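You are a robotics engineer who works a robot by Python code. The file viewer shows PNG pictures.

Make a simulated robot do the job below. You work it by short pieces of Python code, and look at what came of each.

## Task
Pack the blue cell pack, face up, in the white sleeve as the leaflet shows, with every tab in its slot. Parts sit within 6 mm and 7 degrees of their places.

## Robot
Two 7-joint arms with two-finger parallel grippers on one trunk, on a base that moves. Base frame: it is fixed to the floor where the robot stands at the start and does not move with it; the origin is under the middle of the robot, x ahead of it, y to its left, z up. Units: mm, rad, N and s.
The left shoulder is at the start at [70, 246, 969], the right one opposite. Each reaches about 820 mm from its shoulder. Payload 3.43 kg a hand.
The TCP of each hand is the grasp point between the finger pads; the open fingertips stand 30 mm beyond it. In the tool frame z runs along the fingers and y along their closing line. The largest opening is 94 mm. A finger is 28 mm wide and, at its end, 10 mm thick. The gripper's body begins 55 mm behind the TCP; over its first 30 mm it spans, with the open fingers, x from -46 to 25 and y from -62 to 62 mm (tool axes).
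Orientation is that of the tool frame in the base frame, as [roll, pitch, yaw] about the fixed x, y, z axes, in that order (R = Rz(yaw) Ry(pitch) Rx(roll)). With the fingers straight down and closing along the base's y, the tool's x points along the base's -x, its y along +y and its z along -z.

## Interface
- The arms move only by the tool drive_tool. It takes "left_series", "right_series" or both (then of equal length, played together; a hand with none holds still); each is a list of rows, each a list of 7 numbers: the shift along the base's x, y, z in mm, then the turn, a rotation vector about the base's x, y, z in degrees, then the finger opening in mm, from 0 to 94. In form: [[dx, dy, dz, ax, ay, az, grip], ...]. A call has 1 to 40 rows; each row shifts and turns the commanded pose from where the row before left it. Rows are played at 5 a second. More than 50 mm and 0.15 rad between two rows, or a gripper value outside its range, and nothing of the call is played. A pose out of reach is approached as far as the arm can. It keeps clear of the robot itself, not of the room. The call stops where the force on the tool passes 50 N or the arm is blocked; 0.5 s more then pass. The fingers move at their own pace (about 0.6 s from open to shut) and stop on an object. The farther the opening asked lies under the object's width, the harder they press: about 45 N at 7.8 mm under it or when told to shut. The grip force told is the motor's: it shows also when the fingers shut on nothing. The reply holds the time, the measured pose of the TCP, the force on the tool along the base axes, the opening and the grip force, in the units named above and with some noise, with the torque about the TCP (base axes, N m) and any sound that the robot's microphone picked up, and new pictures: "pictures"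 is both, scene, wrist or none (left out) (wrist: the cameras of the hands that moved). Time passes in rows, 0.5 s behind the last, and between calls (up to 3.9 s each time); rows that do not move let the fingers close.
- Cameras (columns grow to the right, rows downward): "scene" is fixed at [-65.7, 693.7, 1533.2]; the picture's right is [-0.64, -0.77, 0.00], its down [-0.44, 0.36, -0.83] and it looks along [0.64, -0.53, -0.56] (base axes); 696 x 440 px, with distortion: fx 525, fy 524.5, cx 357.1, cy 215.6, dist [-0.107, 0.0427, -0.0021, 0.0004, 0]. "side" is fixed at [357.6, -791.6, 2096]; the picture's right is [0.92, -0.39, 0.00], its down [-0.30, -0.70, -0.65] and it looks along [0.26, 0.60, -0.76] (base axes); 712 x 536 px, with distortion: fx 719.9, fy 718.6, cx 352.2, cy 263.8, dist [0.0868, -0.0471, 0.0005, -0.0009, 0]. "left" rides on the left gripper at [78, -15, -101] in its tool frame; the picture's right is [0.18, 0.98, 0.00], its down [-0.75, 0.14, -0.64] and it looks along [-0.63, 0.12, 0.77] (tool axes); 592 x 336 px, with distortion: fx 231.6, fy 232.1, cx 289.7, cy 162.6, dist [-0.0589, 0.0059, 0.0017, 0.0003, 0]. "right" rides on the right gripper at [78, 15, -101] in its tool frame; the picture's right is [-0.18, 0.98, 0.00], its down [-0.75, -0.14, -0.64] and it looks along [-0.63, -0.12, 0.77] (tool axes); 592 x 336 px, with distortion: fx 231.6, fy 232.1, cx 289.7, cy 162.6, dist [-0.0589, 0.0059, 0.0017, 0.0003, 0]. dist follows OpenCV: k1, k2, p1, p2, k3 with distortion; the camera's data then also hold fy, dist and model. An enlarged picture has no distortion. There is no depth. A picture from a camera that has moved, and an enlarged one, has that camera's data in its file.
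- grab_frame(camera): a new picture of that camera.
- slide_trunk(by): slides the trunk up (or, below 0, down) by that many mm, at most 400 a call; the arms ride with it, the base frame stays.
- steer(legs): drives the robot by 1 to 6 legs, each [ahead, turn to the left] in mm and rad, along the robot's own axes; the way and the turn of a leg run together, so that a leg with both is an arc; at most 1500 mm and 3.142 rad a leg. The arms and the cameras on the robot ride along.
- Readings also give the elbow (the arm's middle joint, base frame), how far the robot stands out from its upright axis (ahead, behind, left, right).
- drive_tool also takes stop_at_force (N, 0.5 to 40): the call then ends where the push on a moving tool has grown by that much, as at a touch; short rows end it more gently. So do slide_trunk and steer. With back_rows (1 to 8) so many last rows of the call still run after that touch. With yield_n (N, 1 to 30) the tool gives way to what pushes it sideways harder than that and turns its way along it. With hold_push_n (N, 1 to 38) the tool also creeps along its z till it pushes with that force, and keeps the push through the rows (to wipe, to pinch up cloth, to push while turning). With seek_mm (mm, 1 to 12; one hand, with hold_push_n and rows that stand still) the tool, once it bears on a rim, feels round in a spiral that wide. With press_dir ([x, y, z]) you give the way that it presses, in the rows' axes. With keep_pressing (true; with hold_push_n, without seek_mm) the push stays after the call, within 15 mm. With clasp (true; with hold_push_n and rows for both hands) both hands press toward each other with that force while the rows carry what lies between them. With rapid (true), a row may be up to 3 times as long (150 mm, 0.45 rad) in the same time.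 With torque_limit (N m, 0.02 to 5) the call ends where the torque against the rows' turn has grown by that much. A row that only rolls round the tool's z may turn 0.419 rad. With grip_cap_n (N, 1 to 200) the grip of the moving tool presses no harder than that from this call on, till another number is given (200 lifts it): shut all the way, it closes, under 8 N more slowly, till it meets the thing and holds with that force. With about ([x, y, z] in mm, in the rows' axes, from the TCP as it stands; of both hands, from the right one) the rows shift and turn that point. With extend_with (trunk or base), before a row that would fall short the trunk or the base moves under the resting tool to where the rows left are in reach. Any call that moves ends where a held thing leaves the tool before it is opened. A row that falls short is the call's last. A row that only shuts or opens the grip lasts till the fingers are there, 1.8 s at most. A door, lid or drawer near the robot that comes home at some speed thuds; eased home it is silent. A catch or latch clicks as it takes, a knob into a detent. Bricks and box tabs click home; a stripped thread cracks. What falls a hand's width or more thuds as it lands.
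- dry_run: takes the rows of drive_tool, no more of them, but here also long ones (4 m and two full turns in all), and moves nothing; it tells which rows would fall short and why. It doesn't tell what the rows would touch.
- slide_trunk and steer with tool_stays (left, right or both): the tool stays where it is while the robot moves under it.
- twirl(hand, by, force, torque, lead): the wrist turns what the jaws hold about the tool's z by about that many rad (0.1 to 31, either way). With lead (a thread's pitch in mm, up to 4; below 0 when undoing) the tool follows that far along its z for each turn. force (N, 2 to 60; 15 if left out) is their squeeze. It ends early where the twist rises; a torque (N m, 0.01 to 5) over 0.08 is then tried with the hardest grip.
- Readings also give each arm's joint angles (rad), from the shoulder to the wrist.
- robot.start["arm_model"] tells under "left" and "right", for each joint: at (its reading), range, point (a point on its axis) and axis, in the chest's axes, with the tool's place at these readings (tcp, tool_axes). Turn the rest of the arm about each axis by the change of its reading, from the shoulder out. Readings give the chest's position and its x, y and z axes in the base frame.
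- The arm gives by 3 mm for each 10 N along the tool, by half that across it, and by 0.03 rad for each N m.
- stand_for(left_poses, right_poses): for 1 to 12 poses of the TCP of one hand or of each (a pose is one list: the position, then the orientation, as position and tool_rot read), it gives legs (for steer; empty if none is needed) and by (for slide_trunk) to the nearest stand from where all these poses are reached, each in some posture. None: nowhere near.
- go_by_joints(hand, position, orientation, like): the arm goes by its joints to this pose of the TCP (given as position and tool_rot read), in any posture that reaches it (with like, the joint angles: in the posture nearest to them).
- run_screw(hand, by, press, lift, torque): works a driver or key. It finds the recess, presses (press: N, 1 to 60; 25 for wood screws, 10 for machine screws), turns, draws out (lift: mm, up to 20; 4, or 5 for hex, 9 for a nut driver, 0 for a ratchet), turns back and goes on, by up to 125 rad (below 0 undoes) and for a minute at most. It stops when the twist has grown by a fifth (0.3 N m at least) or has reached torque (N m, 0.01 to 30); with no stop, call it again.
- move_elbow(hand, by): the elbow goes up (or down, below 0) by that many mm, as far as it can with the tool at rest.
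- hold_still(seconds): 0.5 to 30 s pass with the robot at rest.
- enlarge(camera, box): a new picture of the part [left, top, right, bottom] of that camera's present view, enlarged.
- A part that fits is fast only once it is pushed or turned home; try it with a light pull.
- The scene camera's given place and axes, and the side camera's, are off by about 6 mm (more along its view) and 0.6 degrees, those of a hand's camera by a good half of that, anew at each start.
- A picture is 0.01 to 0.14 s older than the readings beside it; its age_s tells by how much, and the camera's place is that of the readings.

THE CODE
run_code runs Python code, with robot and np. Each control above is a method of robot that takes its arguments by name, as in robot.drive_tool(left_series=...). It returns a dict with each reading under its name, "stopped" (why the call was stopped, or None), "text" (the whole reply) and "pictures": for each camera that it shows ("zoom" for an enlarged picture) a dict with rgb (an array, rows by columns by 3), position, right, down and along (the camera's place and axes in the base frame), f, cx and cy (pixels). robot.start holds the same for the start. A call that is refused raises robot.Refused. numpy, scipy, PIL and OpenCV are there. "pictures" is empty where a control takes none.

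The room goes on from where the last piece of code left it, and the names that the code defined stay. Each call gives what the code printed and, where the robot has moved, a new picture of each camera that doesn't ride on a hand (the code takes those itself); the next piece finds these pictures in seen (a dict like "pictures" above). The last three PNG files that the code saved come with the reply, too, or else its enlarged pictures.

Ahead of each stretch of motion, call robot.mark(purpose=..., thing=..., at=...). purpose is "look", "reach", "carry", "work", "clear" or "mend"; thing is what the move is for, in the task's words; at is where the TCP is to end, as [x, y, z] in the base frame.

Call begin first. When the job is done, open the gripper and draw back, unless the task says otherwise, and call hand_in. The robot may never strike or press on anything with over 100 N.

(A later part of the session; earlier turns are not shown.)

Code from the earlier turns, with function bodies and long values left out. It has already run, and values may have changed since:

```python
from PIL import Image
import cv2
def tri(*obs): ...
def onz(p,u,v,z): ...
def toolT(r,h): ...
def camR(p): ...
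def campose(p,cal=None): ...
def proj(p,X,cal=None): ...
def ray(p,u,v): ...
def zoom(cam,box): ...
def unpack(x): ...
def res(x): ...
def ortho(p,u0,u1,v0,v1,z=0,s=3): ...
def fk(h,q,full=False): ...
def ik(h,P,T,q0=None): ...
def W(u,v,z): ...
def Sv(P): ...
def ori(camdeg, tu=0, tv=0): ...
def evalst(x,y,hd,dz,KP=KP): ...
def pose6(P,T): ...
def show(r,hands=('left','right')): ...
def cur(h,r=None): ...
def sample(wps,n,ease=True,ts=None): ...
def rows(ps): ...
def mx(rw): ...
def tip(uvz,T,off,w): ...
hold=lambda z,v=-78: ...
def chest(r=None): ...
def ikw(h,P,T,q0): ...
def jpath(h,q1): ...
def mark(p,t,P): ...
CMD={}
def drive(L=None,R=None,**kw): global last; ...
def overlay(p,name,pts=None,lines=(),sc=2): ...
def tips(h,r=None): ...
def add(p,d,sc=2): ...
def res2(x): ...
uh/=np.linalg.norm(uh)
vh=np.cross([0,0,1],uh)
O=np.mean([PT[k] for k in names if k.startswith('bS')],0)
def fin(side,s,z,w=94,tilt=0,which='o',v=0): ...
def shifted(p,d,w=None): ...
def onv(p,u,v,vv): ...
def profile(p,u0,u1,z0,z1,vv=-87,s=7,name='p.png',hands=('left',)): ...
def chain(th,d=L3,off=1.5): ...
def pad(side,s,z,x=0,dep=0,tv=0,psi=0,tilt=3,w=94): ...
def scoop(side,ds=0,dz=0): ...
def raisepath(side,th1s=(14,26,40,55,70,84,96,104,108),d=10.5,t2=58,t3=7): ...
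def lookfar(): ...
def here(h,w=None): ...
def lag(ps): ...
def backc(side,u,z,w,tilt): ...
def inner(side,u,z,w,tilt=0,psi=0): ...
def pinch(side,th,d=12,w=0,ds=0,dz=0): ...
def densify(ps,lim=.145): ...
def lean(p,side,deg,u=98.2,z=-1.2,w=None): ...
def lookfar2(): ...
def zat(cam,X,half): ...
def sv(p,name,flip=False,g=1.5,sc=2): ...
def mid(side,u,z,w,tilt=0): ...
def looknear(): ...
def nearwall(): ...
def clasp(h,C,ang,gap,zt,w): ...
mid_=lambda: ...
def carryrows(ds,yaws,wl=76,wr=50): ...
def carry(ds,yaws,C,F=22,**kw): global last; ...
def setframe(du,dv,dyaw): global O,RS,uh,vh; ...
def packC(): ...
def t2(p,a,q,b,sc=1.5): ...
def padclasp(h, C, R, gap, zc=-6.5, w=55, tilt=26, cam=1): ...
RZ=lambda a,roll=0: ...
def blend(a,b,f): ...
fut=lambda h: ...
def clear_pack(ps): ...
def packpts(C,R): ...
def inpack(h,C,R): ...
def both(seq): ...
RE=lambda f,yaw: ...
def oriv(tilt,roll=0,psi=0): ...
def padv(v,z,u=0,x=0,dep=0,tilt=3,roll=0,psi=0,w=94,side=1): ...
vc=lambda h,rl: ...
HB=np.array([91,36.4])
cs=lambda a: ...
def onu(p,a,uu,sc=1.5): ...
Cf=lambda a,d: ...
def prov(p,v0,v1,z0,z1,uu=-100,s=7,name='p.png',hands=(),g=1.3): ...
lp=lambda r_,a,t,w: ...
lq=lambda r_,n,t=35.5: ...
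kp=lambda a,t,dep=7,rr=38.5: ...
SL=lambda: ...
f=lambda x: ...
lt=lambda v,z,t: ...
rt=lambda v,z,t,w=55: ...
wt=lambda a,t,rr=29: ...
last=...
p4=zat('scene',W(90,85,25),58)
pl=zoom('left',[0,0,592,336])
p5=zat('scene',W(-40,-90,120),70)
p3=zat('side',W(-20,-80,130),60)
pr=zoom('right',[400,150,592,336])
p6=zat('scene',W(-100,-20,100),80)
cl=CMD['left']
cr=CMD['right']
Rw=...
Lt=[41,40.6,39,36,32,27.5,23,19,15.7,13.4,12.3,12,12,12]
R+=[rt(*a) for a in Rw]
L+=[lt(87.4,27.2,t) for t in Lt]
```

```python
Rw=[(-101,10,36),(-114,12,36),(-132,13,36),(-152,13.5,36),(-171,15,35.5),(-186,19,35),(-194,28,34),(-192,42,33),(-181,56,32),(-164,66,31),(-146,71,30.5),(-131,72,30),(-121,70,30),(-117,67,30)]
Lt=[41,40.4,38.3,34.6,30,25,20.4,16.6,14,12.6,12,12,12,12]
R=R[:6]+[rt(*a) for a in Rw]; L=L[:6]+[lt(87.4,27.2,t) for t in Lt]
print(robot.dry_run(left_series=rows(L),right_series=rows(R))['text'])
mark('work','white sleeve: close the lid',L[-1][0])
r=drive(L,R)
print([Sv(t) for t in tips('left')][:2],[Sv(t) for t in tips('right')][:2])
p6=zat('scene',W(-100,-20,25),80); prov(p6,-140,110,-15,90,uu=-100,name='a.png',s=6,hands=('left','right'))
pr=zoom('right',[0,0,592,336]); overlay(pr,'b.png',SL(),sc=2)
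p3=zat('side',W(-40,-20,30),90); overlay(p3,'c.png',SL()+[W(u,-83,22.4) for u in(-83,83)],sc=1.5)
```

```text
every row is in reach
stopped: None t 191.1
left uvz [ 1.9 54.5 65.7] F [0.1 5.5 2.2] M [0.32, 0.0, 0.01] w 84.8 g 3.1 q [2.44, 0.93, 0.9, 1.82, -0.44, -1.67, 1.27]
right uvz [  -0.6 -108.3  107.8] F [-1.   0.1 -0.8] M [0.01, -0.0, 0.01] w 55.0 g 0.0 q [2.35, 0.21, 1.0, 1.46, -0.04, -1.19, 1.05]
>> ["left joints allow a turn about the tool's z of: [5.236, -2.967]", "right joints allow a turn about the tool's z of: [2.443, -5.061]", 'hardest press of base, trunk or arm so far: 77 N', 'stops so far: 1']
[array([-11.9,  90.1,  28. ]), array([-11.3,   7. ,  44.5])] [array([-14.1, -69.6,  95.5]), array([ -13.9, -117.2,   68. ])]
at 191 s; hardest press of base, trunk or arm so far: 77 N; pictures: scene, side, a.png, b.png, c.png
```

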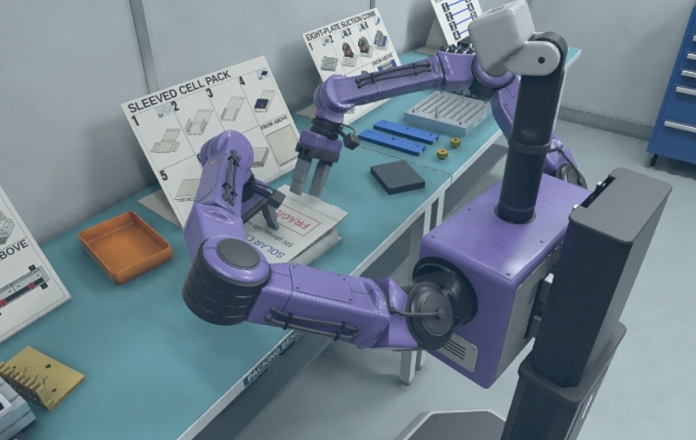

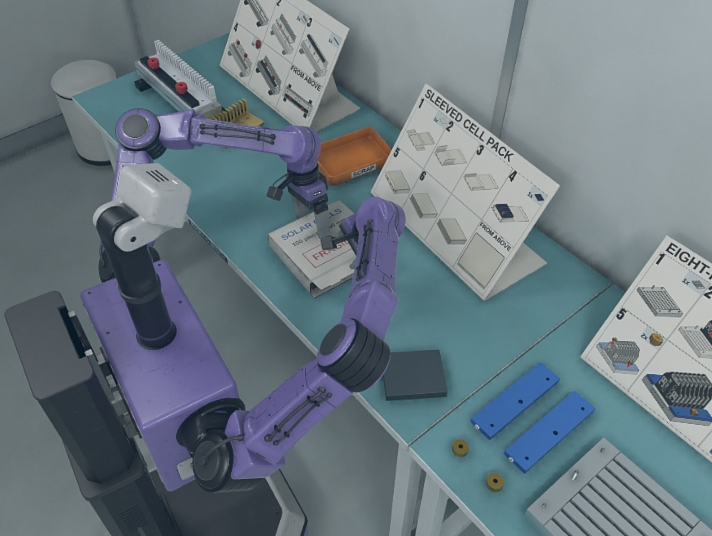

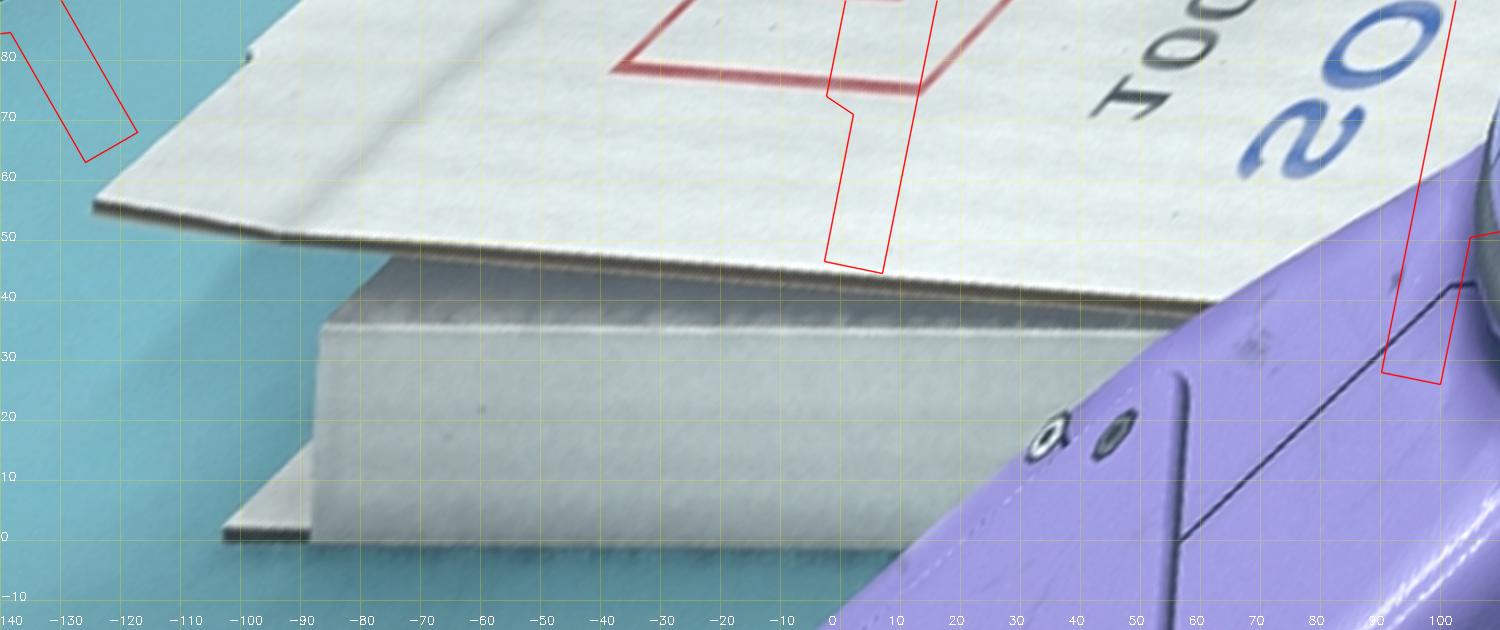

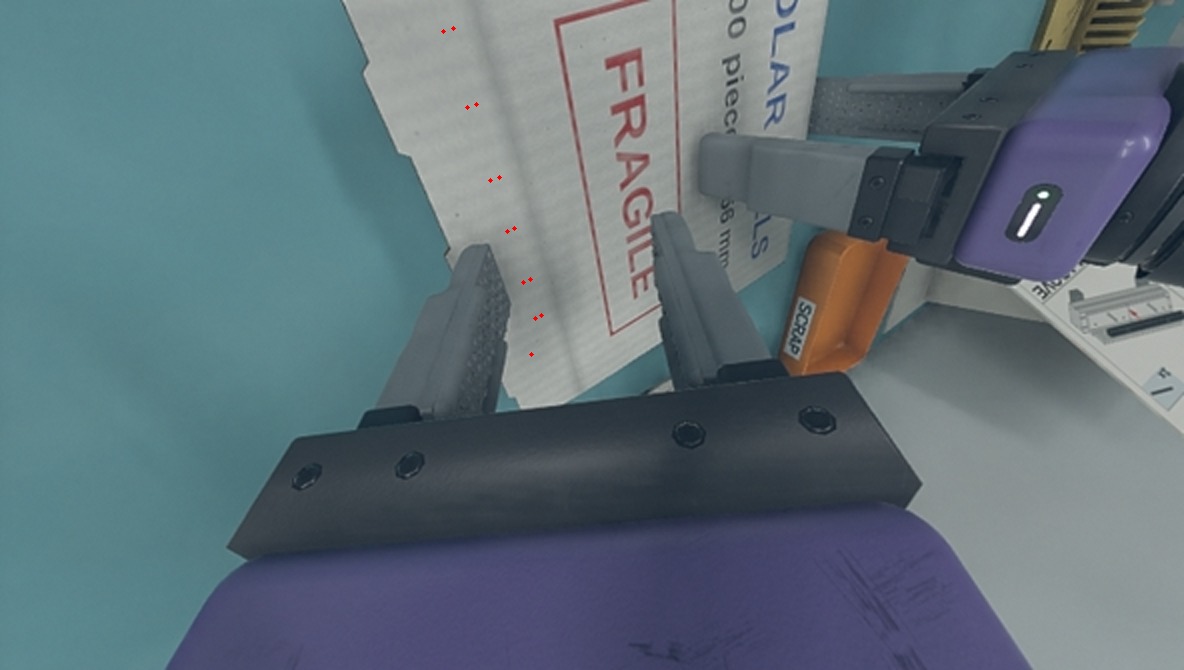

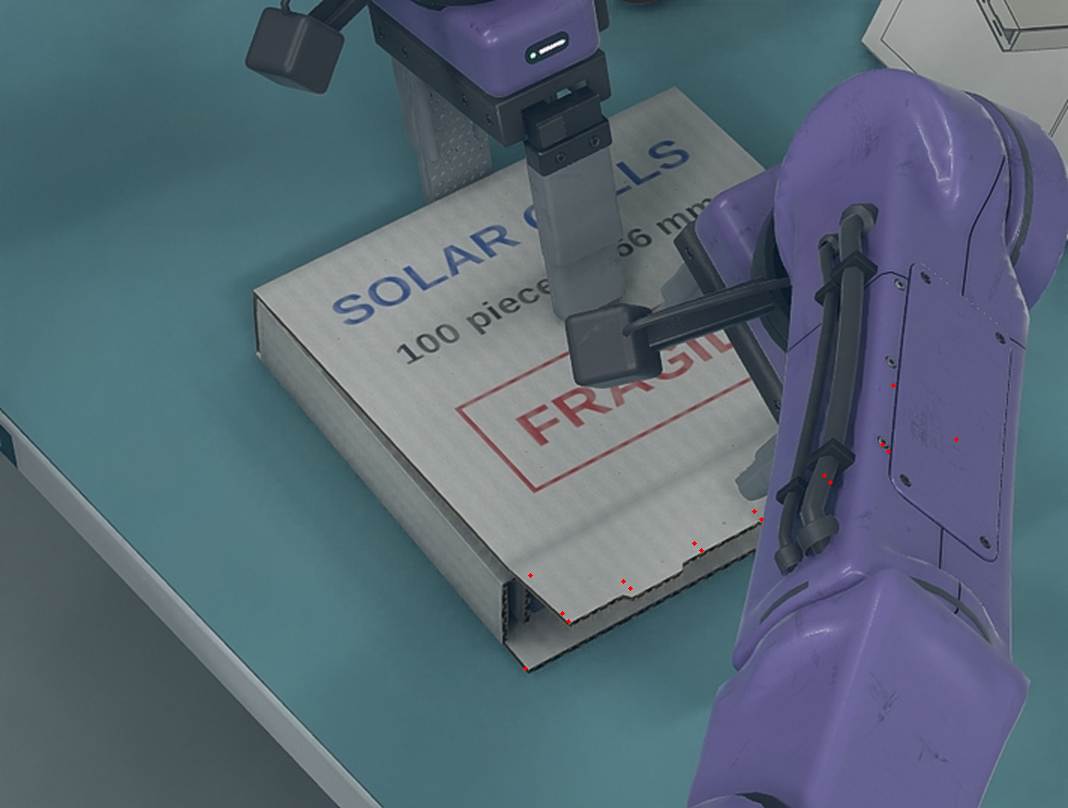

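```python
r0=here('right',55); cl=CMD['left']
def fl(b,lift=0,l=25,n=-2.3,Cv=-93,t=30):
    b=np.radians(b); return rt(Cv-l*np.cos(b)-n*np.sin(b),35.8+lift-l*np.sin(b)+n*np.cos(b),t)
R=[r0,rt(-117.5,63,30),rt(-118,54,30),rt(-118,44,30),rt(-118,36,30),fl(14,n=-1),fl(26,n=-2.3),fl(38),fl(49),fl(57),fl(62)]
L=[cl]+[shifted(cl,[0,-d,0]) for d in(0,0,0,0,.3,.8,1.3,1.7,2,2.2)]
print(len(L),len(R),robot.dry_run(left_series=rows(L),right_series=rows(R))['text'])
mark('work','white sleeve: fold the front flap',R[-1][0])
r=drive(L,R)
def look():
    global p6,pr,p3
    print([Sv(t) for t in tips('left')][:2],[Sv(t) for t in tips('right')][:2])
    p6=zat('scene',W(-100,-80,25),58); prov(p6,-135,-40,-12,60,uu=-99,name='a.png',s=10,hands=('right',))
    pr=zoom('right',[110,0,370,148]); overlay(pr,'b.png',SL(),sc=2)
    p3=zat('side',W(-50,-95,15),60); overlay(p3,'c.png',SL(),sc=2)
look()
```

```text
11 11 every row is in reach
stopped: None t 193.5
left uvz [ 0.7 52.6 64.6] F [-0.4 12.1  0.3] M [0.45, -0.05, 0.07] w 85.1 g 6.0 q [2.44, 0.93, 0.9, 1.82, -0.45, -1.67, 1.27]
right uvz [  0.1 -98.   55.6] F [-0.1 -5.9  8.6] M [-0.33, 0.06, 0.0] w 55.0 g 0.2 q [2.28, 0.18, 0.98, 1.5, -0.13, -1.06, 1.01]
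>> ["left joints allow a turn about the tool's z of: [5.236, -2.967]", "right joints allow a turn about the tool's z of: [2.618, -5.061]", 'hardest press of base, trunk or arm so far: 77 N', 'stops so far: 1']
[array([-13. ,  88.6,  27. ]), array([-12.4,   5.1,  43.2])] [array([-13.4, -59.3,  43. ]), array([ -13.3, -107.1,   15.9])]
at 194 s; hardest press of base, trunk or arm so far: 77 N; pictures: scene, side, a.png, b.png, c.png
```

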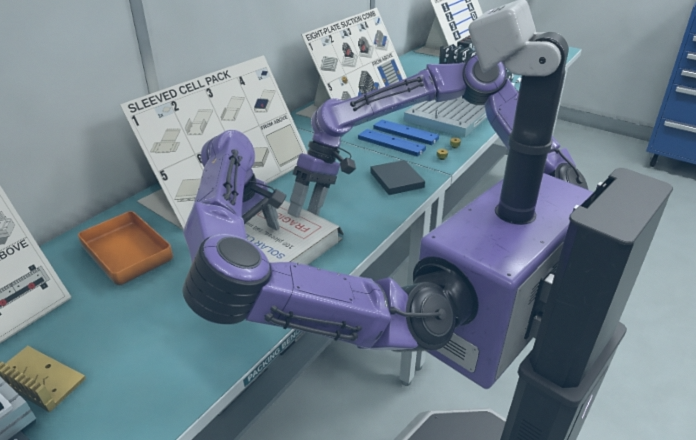

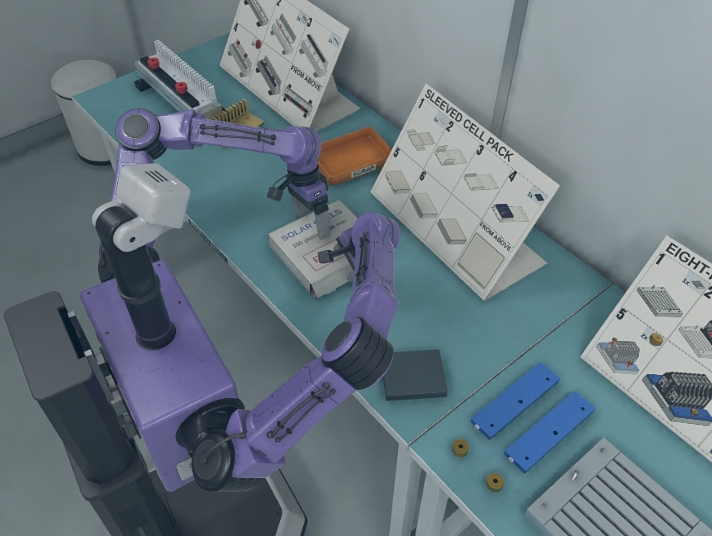

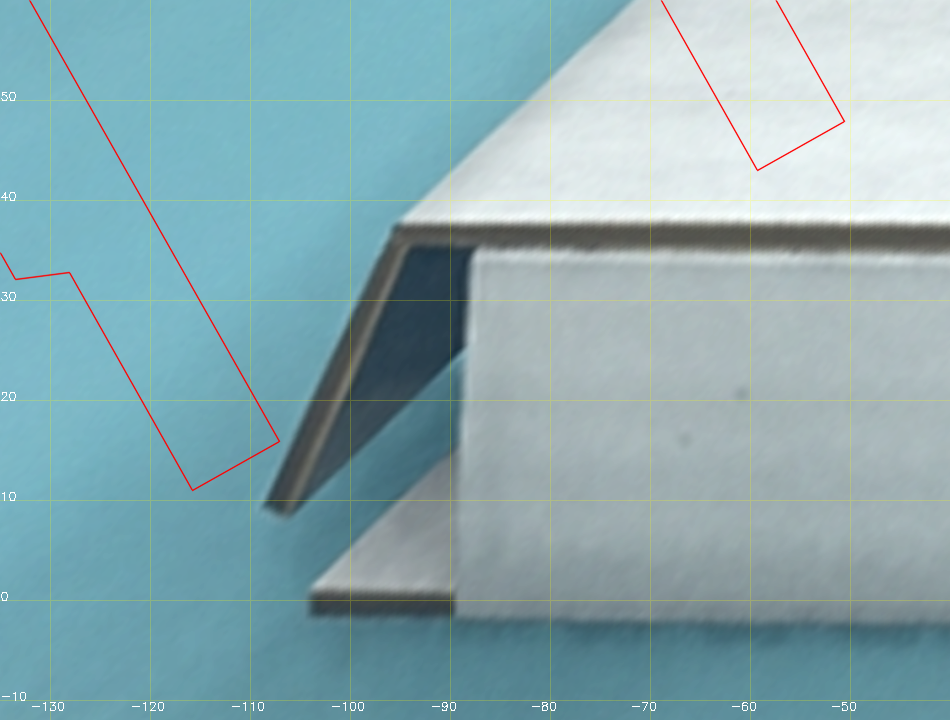

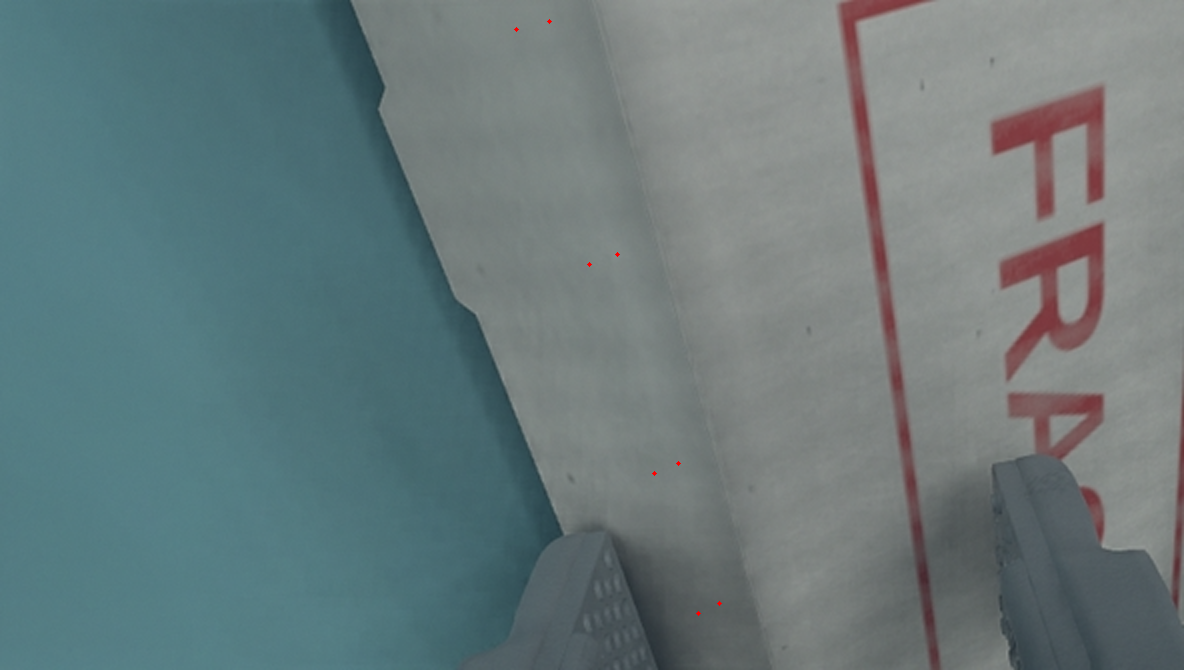

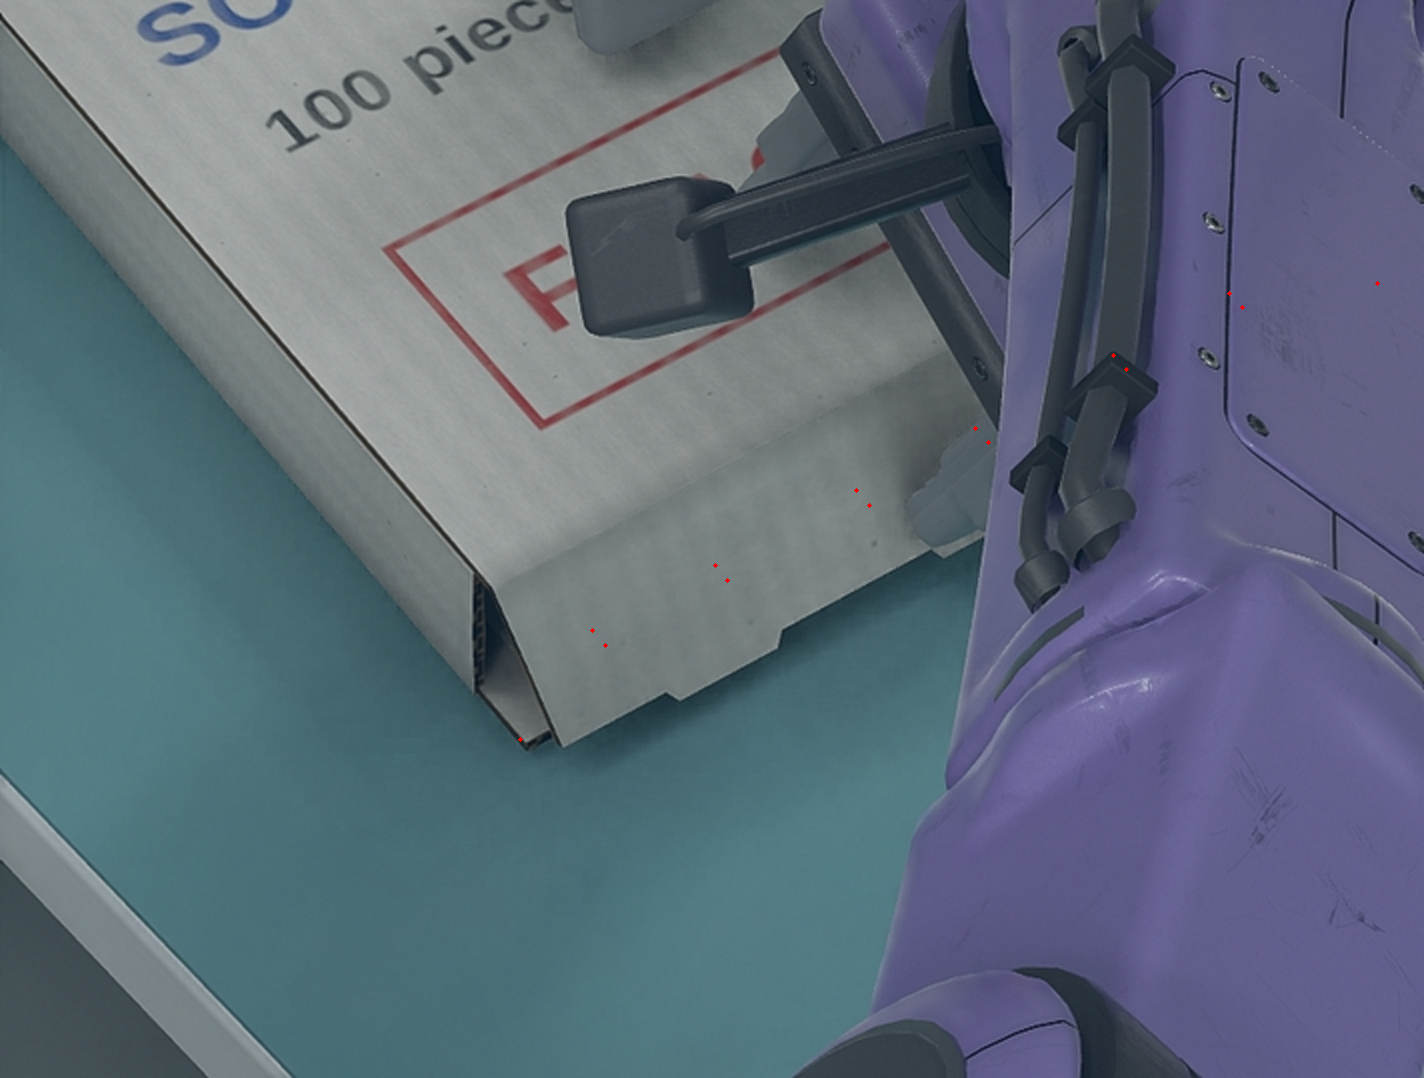

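```python
cl=CMD['left']
R=[CMD['right']]+[rt(v,z,30) for v,z in[(-101.6,14.6),(-100.1,16.6),(-98.3,18.1),(-96,19.2),(-93.6,19.6),(-91.6,19.6)]]
L=[cl]+[shifted(cl,[0,-d,0]) for d in(.1,.3,.5,.7,.7,.7)]
mark('work','white sleeve: bring the flap tabs over their slots',R[-1][0])
r=drive(L,R)
look()
```

```text
stopped: None t 195.2
left uvz [ 0.8 52.5 64.5] F [-1.8 13.5  3.2] M [0.61, -0.01, -0.01] w 85.2 g 6.5 q [2.44, 0.92, 0.89, 1.82, -0.45, -1.68, 1.28]
right uvz [ -0.2 -87.6  58.5] F [ 0.4 -8.7  0.4] M [-0.34, -0.0, 0.03] w 56.3 g 3.5 q [2.29, 0.15, 0.98, 1.47, -0.12, -1.07, 1.03]
>> ["left joints allow a turn about the tool's z of: [5.236, -2.967]", "right joints allow a turn about the tool's z of: [2.443, -5.061]", 'hardest press of base, trunk or arm so far: 77 N', 'stops so far: 1']
[array([-12.9,  88.7,  27.1]), array([-12.4,   5. ,  42.9])] [array([-13.8, -48.4,  45.9]), array([-13.6, -97.6,  18.6])]
at 195 s; hardest press of base, trunk or arm so far: 77 N; pictures: scene, side, a.png, b.png, c.png
```

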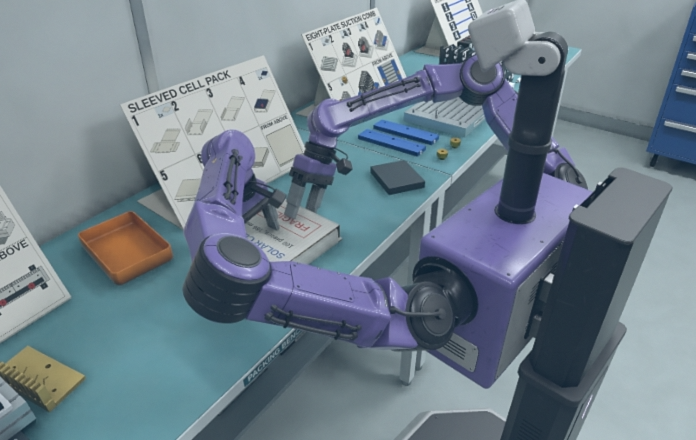

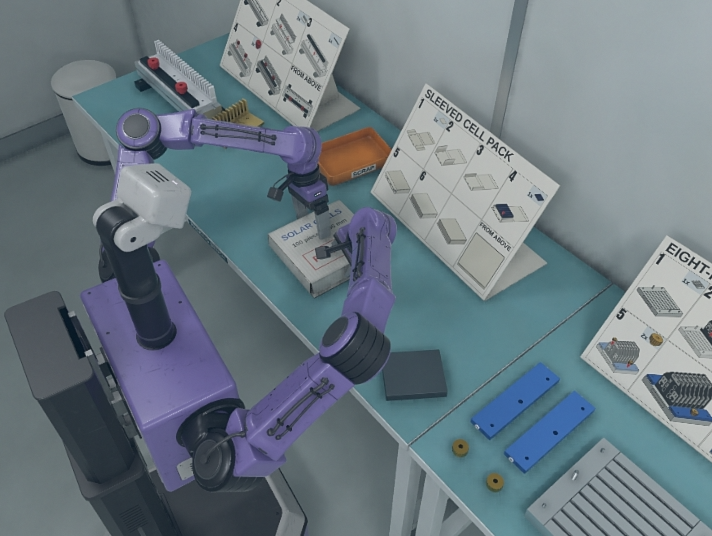

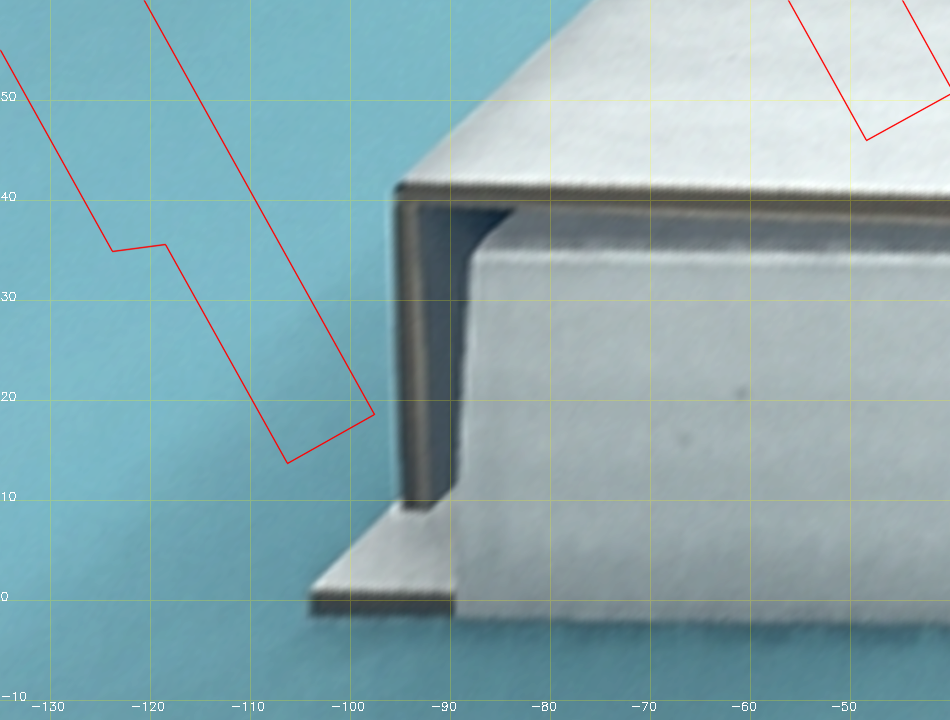

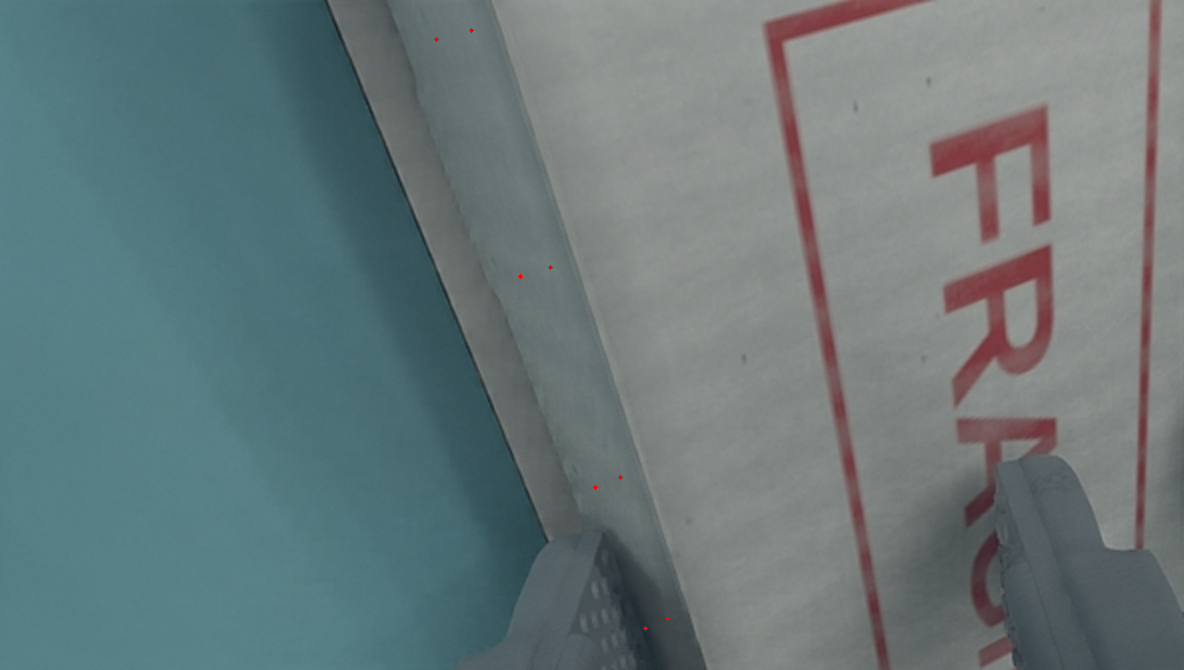

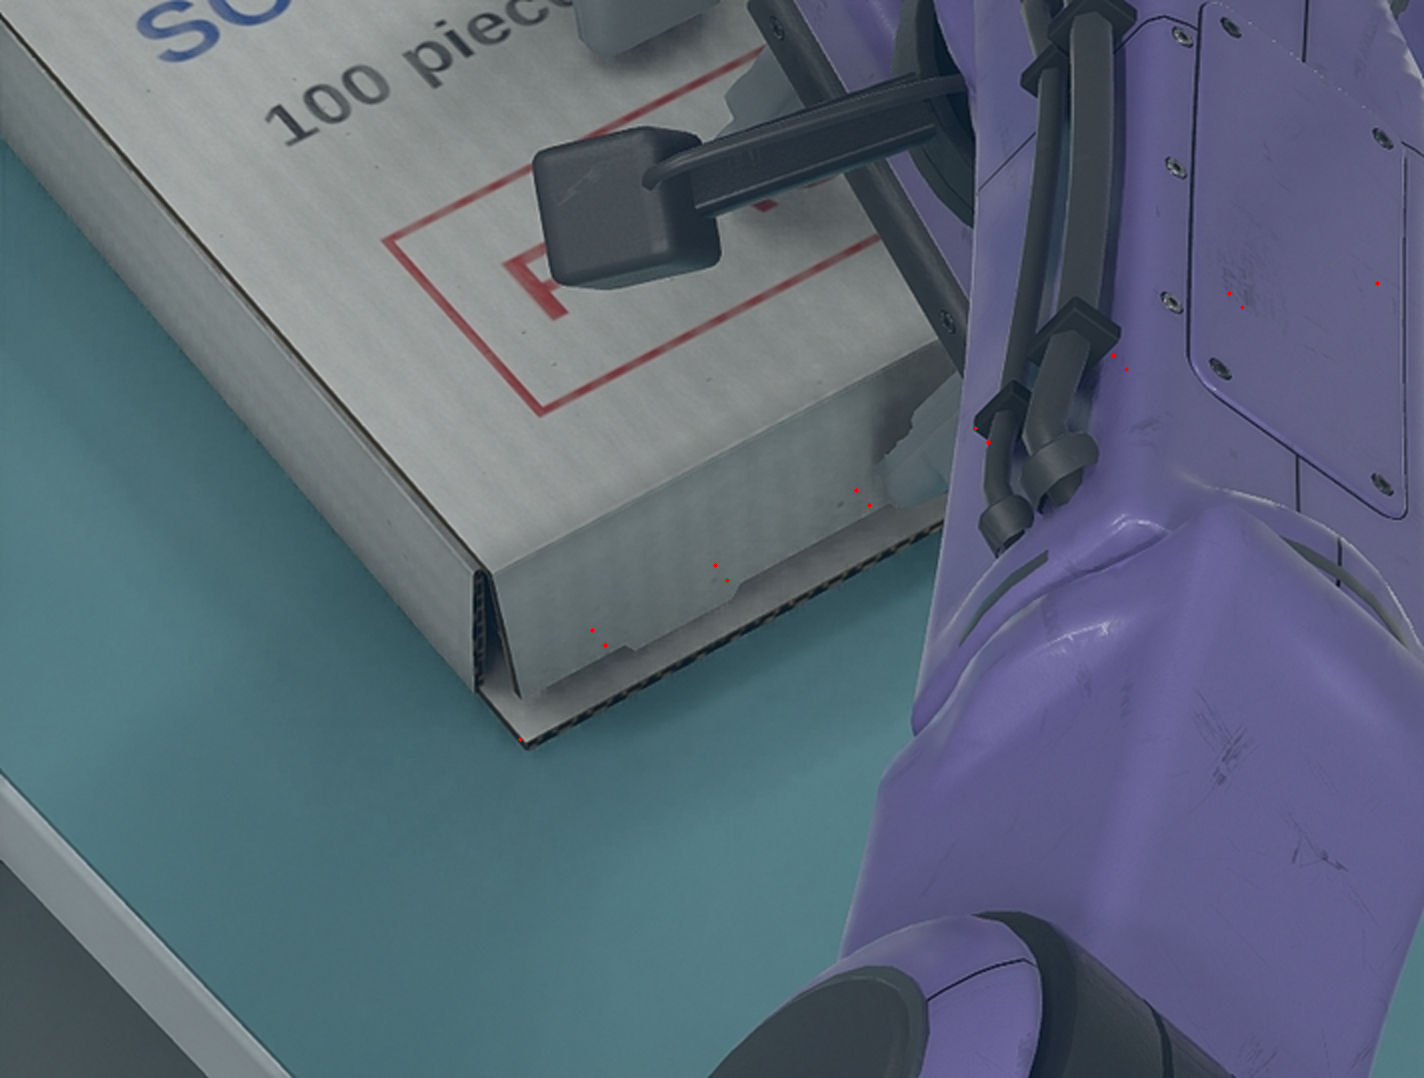

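```python
R=[CMD['right']]+[rt(v,z,30) for v,z in[(-90.1,19.5),(-88.8,19.3)]]
mark('work','white sleeve: bring the flap tabs over their slots',R[-1][0])
r=drive(None,R)
def top(p,u0,u1,v0,v1,z=0,s=12,g=1.6):
    U,V=np.meshgrid(np.arange(u0,u1,1/s),np.arange(v1,v0,-1/s))
    m=proj(p,O+U[...,None]*uh+V[...,None]*vh+np.array([0,0,z])).astype(np.float32)
    im=np.clip(cv2.remap(p['rgb'],m[...,0],m[...,1],cv2.INTER_CUBIC).astype(float)*g,0,255).astype(np.uint8)
    for v in(-103.4,-93.7,-89.3):
        for u in range(u0,u1,8): cv2.line(im,(int((u-u0)*s),int(round((v1-v)*s))),(int((u-u0+1)*s),int(round((v1-v)*s))),(255,0,0),1)
    return im
def look():
    global p6,pr,p3
    print([Sv(t) for t in tips('left')][:2],[Sv(t) for t in tips('right')][:2])
    p6=zat('scene',W(-100,-80,25),58); prov(p6,-135,-40,-12,60,uu=-99,name='a.png',s=8,hands=('right',))
    pr=zoom('right',[110,0,370,148]); p3=zat('side',W(-50,-95,15),60); sv(p3,'c.png',g=1.2,sc=1.5)
    Image.fromarray(np.vstack([top(pr,-105,0,-110,-78),top(p3,-105,0,-110,-78)])).save('b.png')
look()
```

```text
stopped: None t 196.0
left uvz [ 0.8 52.5 64.4] F [-0.9 13.1  2. ] M [0.62, 0.01, -0.01] w 85.2 g 6.3 q [2.44, 0.92, 0.89, 1.82, -0.45, -1.68, 1.28]
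right uvz [ -0.4 -84.3  57.5] F [ 0.7 -7.9 -0.6] M [-0.33, -0.03, 0.03] w 56.3 g 3.9 q [2.28, 0.14, 0.98, 1.46, -0.11, -1.07, 1.03]
>> ["right joints allow a turn about the tool's z of: [2.443, -5.061]", 'hardest press of base, trunk or arm so far: 77 N', 'stops so far: 1']
[array([-12.9,  88.7,  27. ]), array([-12.4,   5. ,  42.8])] [array([-14. , -45.1,  45. ]), array([-13.8, -94.2,  17.5])]
at 196 s; hardest press of base, trunk or arm so far: 77 N; pictures: scene, side, a.png, c.png, b.png
```

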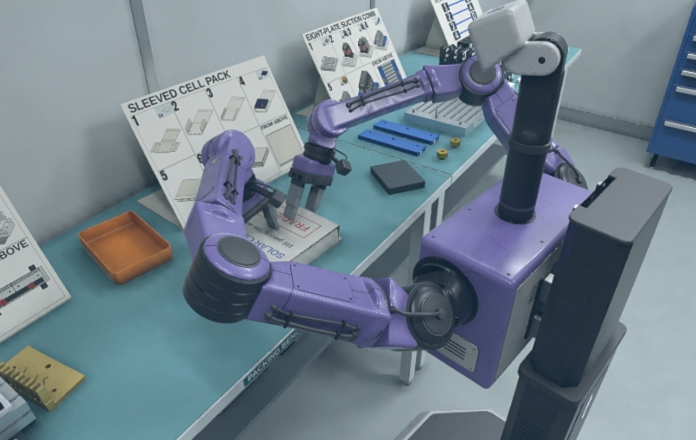

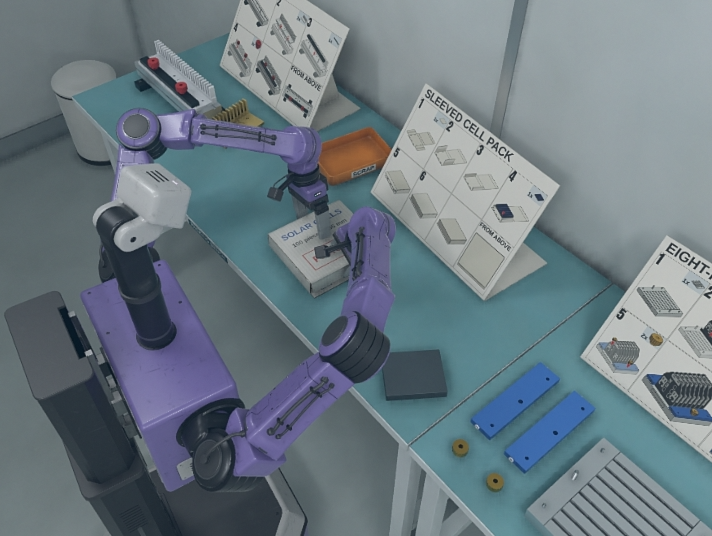

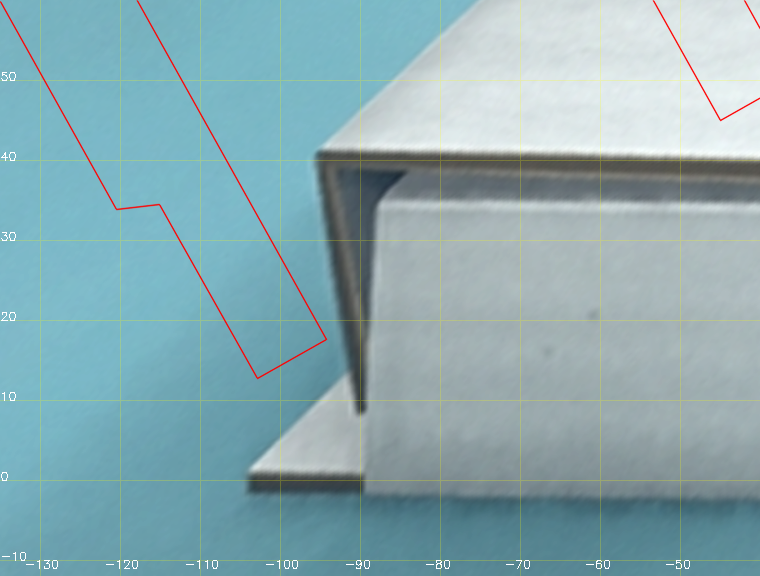

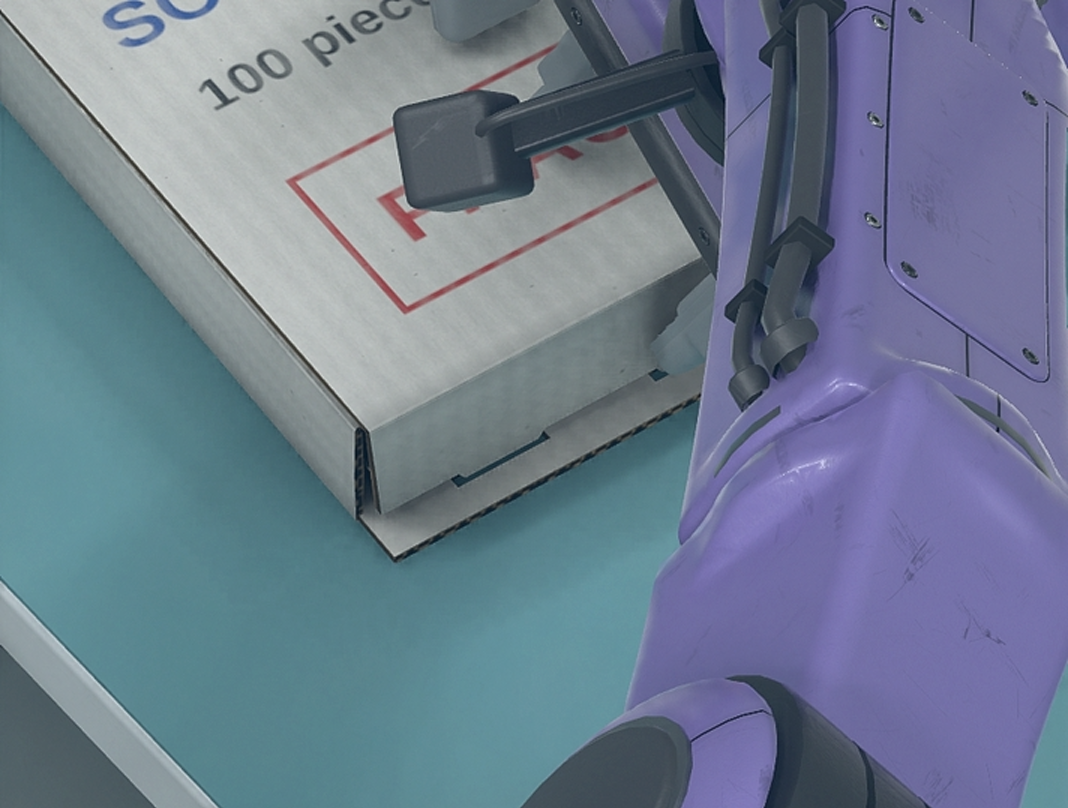

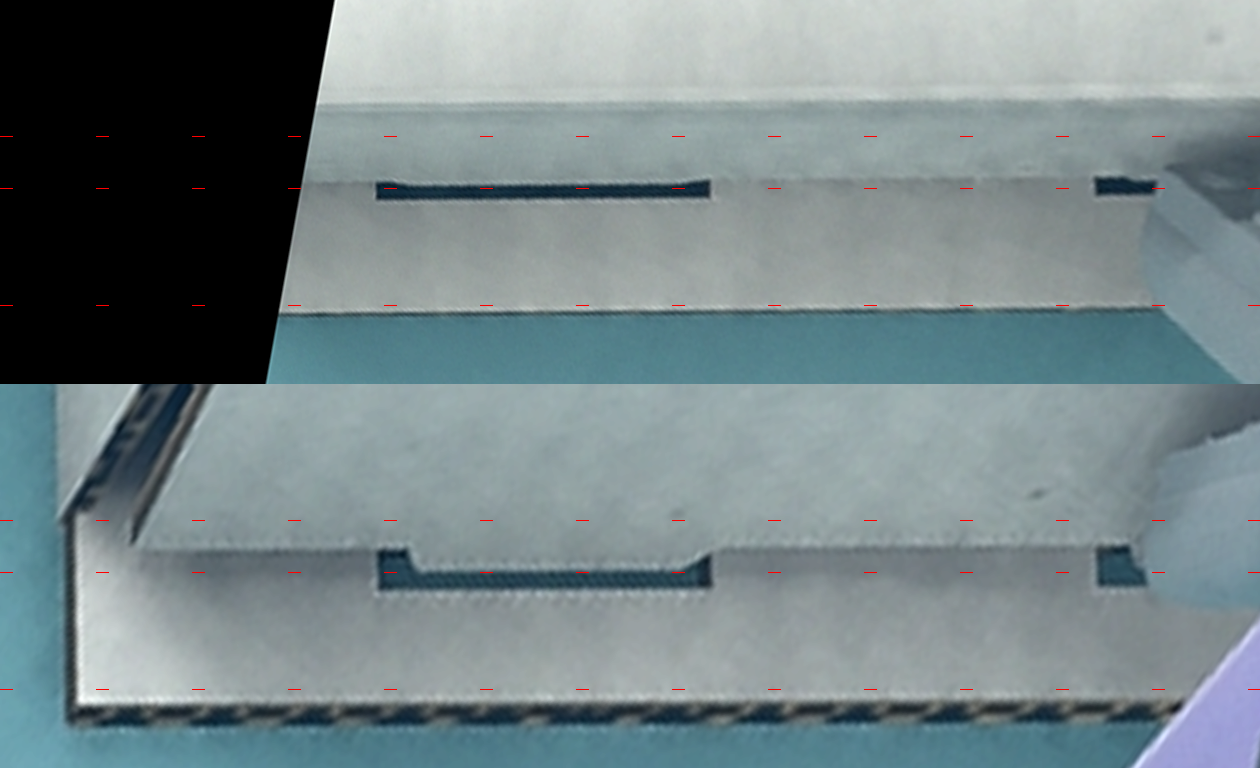

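```python
R=[CMD['right']]+[rt(v,z,30) for v,z in[(-88.9,18),(-89,16.5),(-89,15),(-89,13.5)]]
mark('work','white sleeve: put the flap tabs into their slots',R[-1][0])
r=drive(None,R)
look()
```

```text
stopped: None t 197.1
left uvz [ 0.8 52.4 64.5] F [-0.1 13.5  3.3] M [0.62, 0.0, -0.02] w 85.2 g 5.9 q [2.44, 0.92, 0.89, 1.82, -0.45, -1.68, 1.28]
right uvz [ -0.2 -86.   54.1] F [ 1.1 -6.9  3.7] M [-0.34, -0.0, 0.05] w 55.8 g 2.3 q [2.28, 0.14, 0.98, 1.47, -0.12, -1.05, 1.02]
>> ["right joints allow a turn about the tool's z of: [2.443, -4.887]", 'heard: click, click, click', 'hardest press of base, trunk or arm so far: 77 N', 'stops so far: 1']
[array([-13. ,  88.6,  27.1]), array([-12.4,   4.9,  42.9])] [array([-13.6, -47. ,  41.5]), array([-13.5, -95.7,  14.2])]
at 197 s; hardest press of base, trunk or arm so far: 77 N; pictures: scene, side, a.png, c.png, b.png
```

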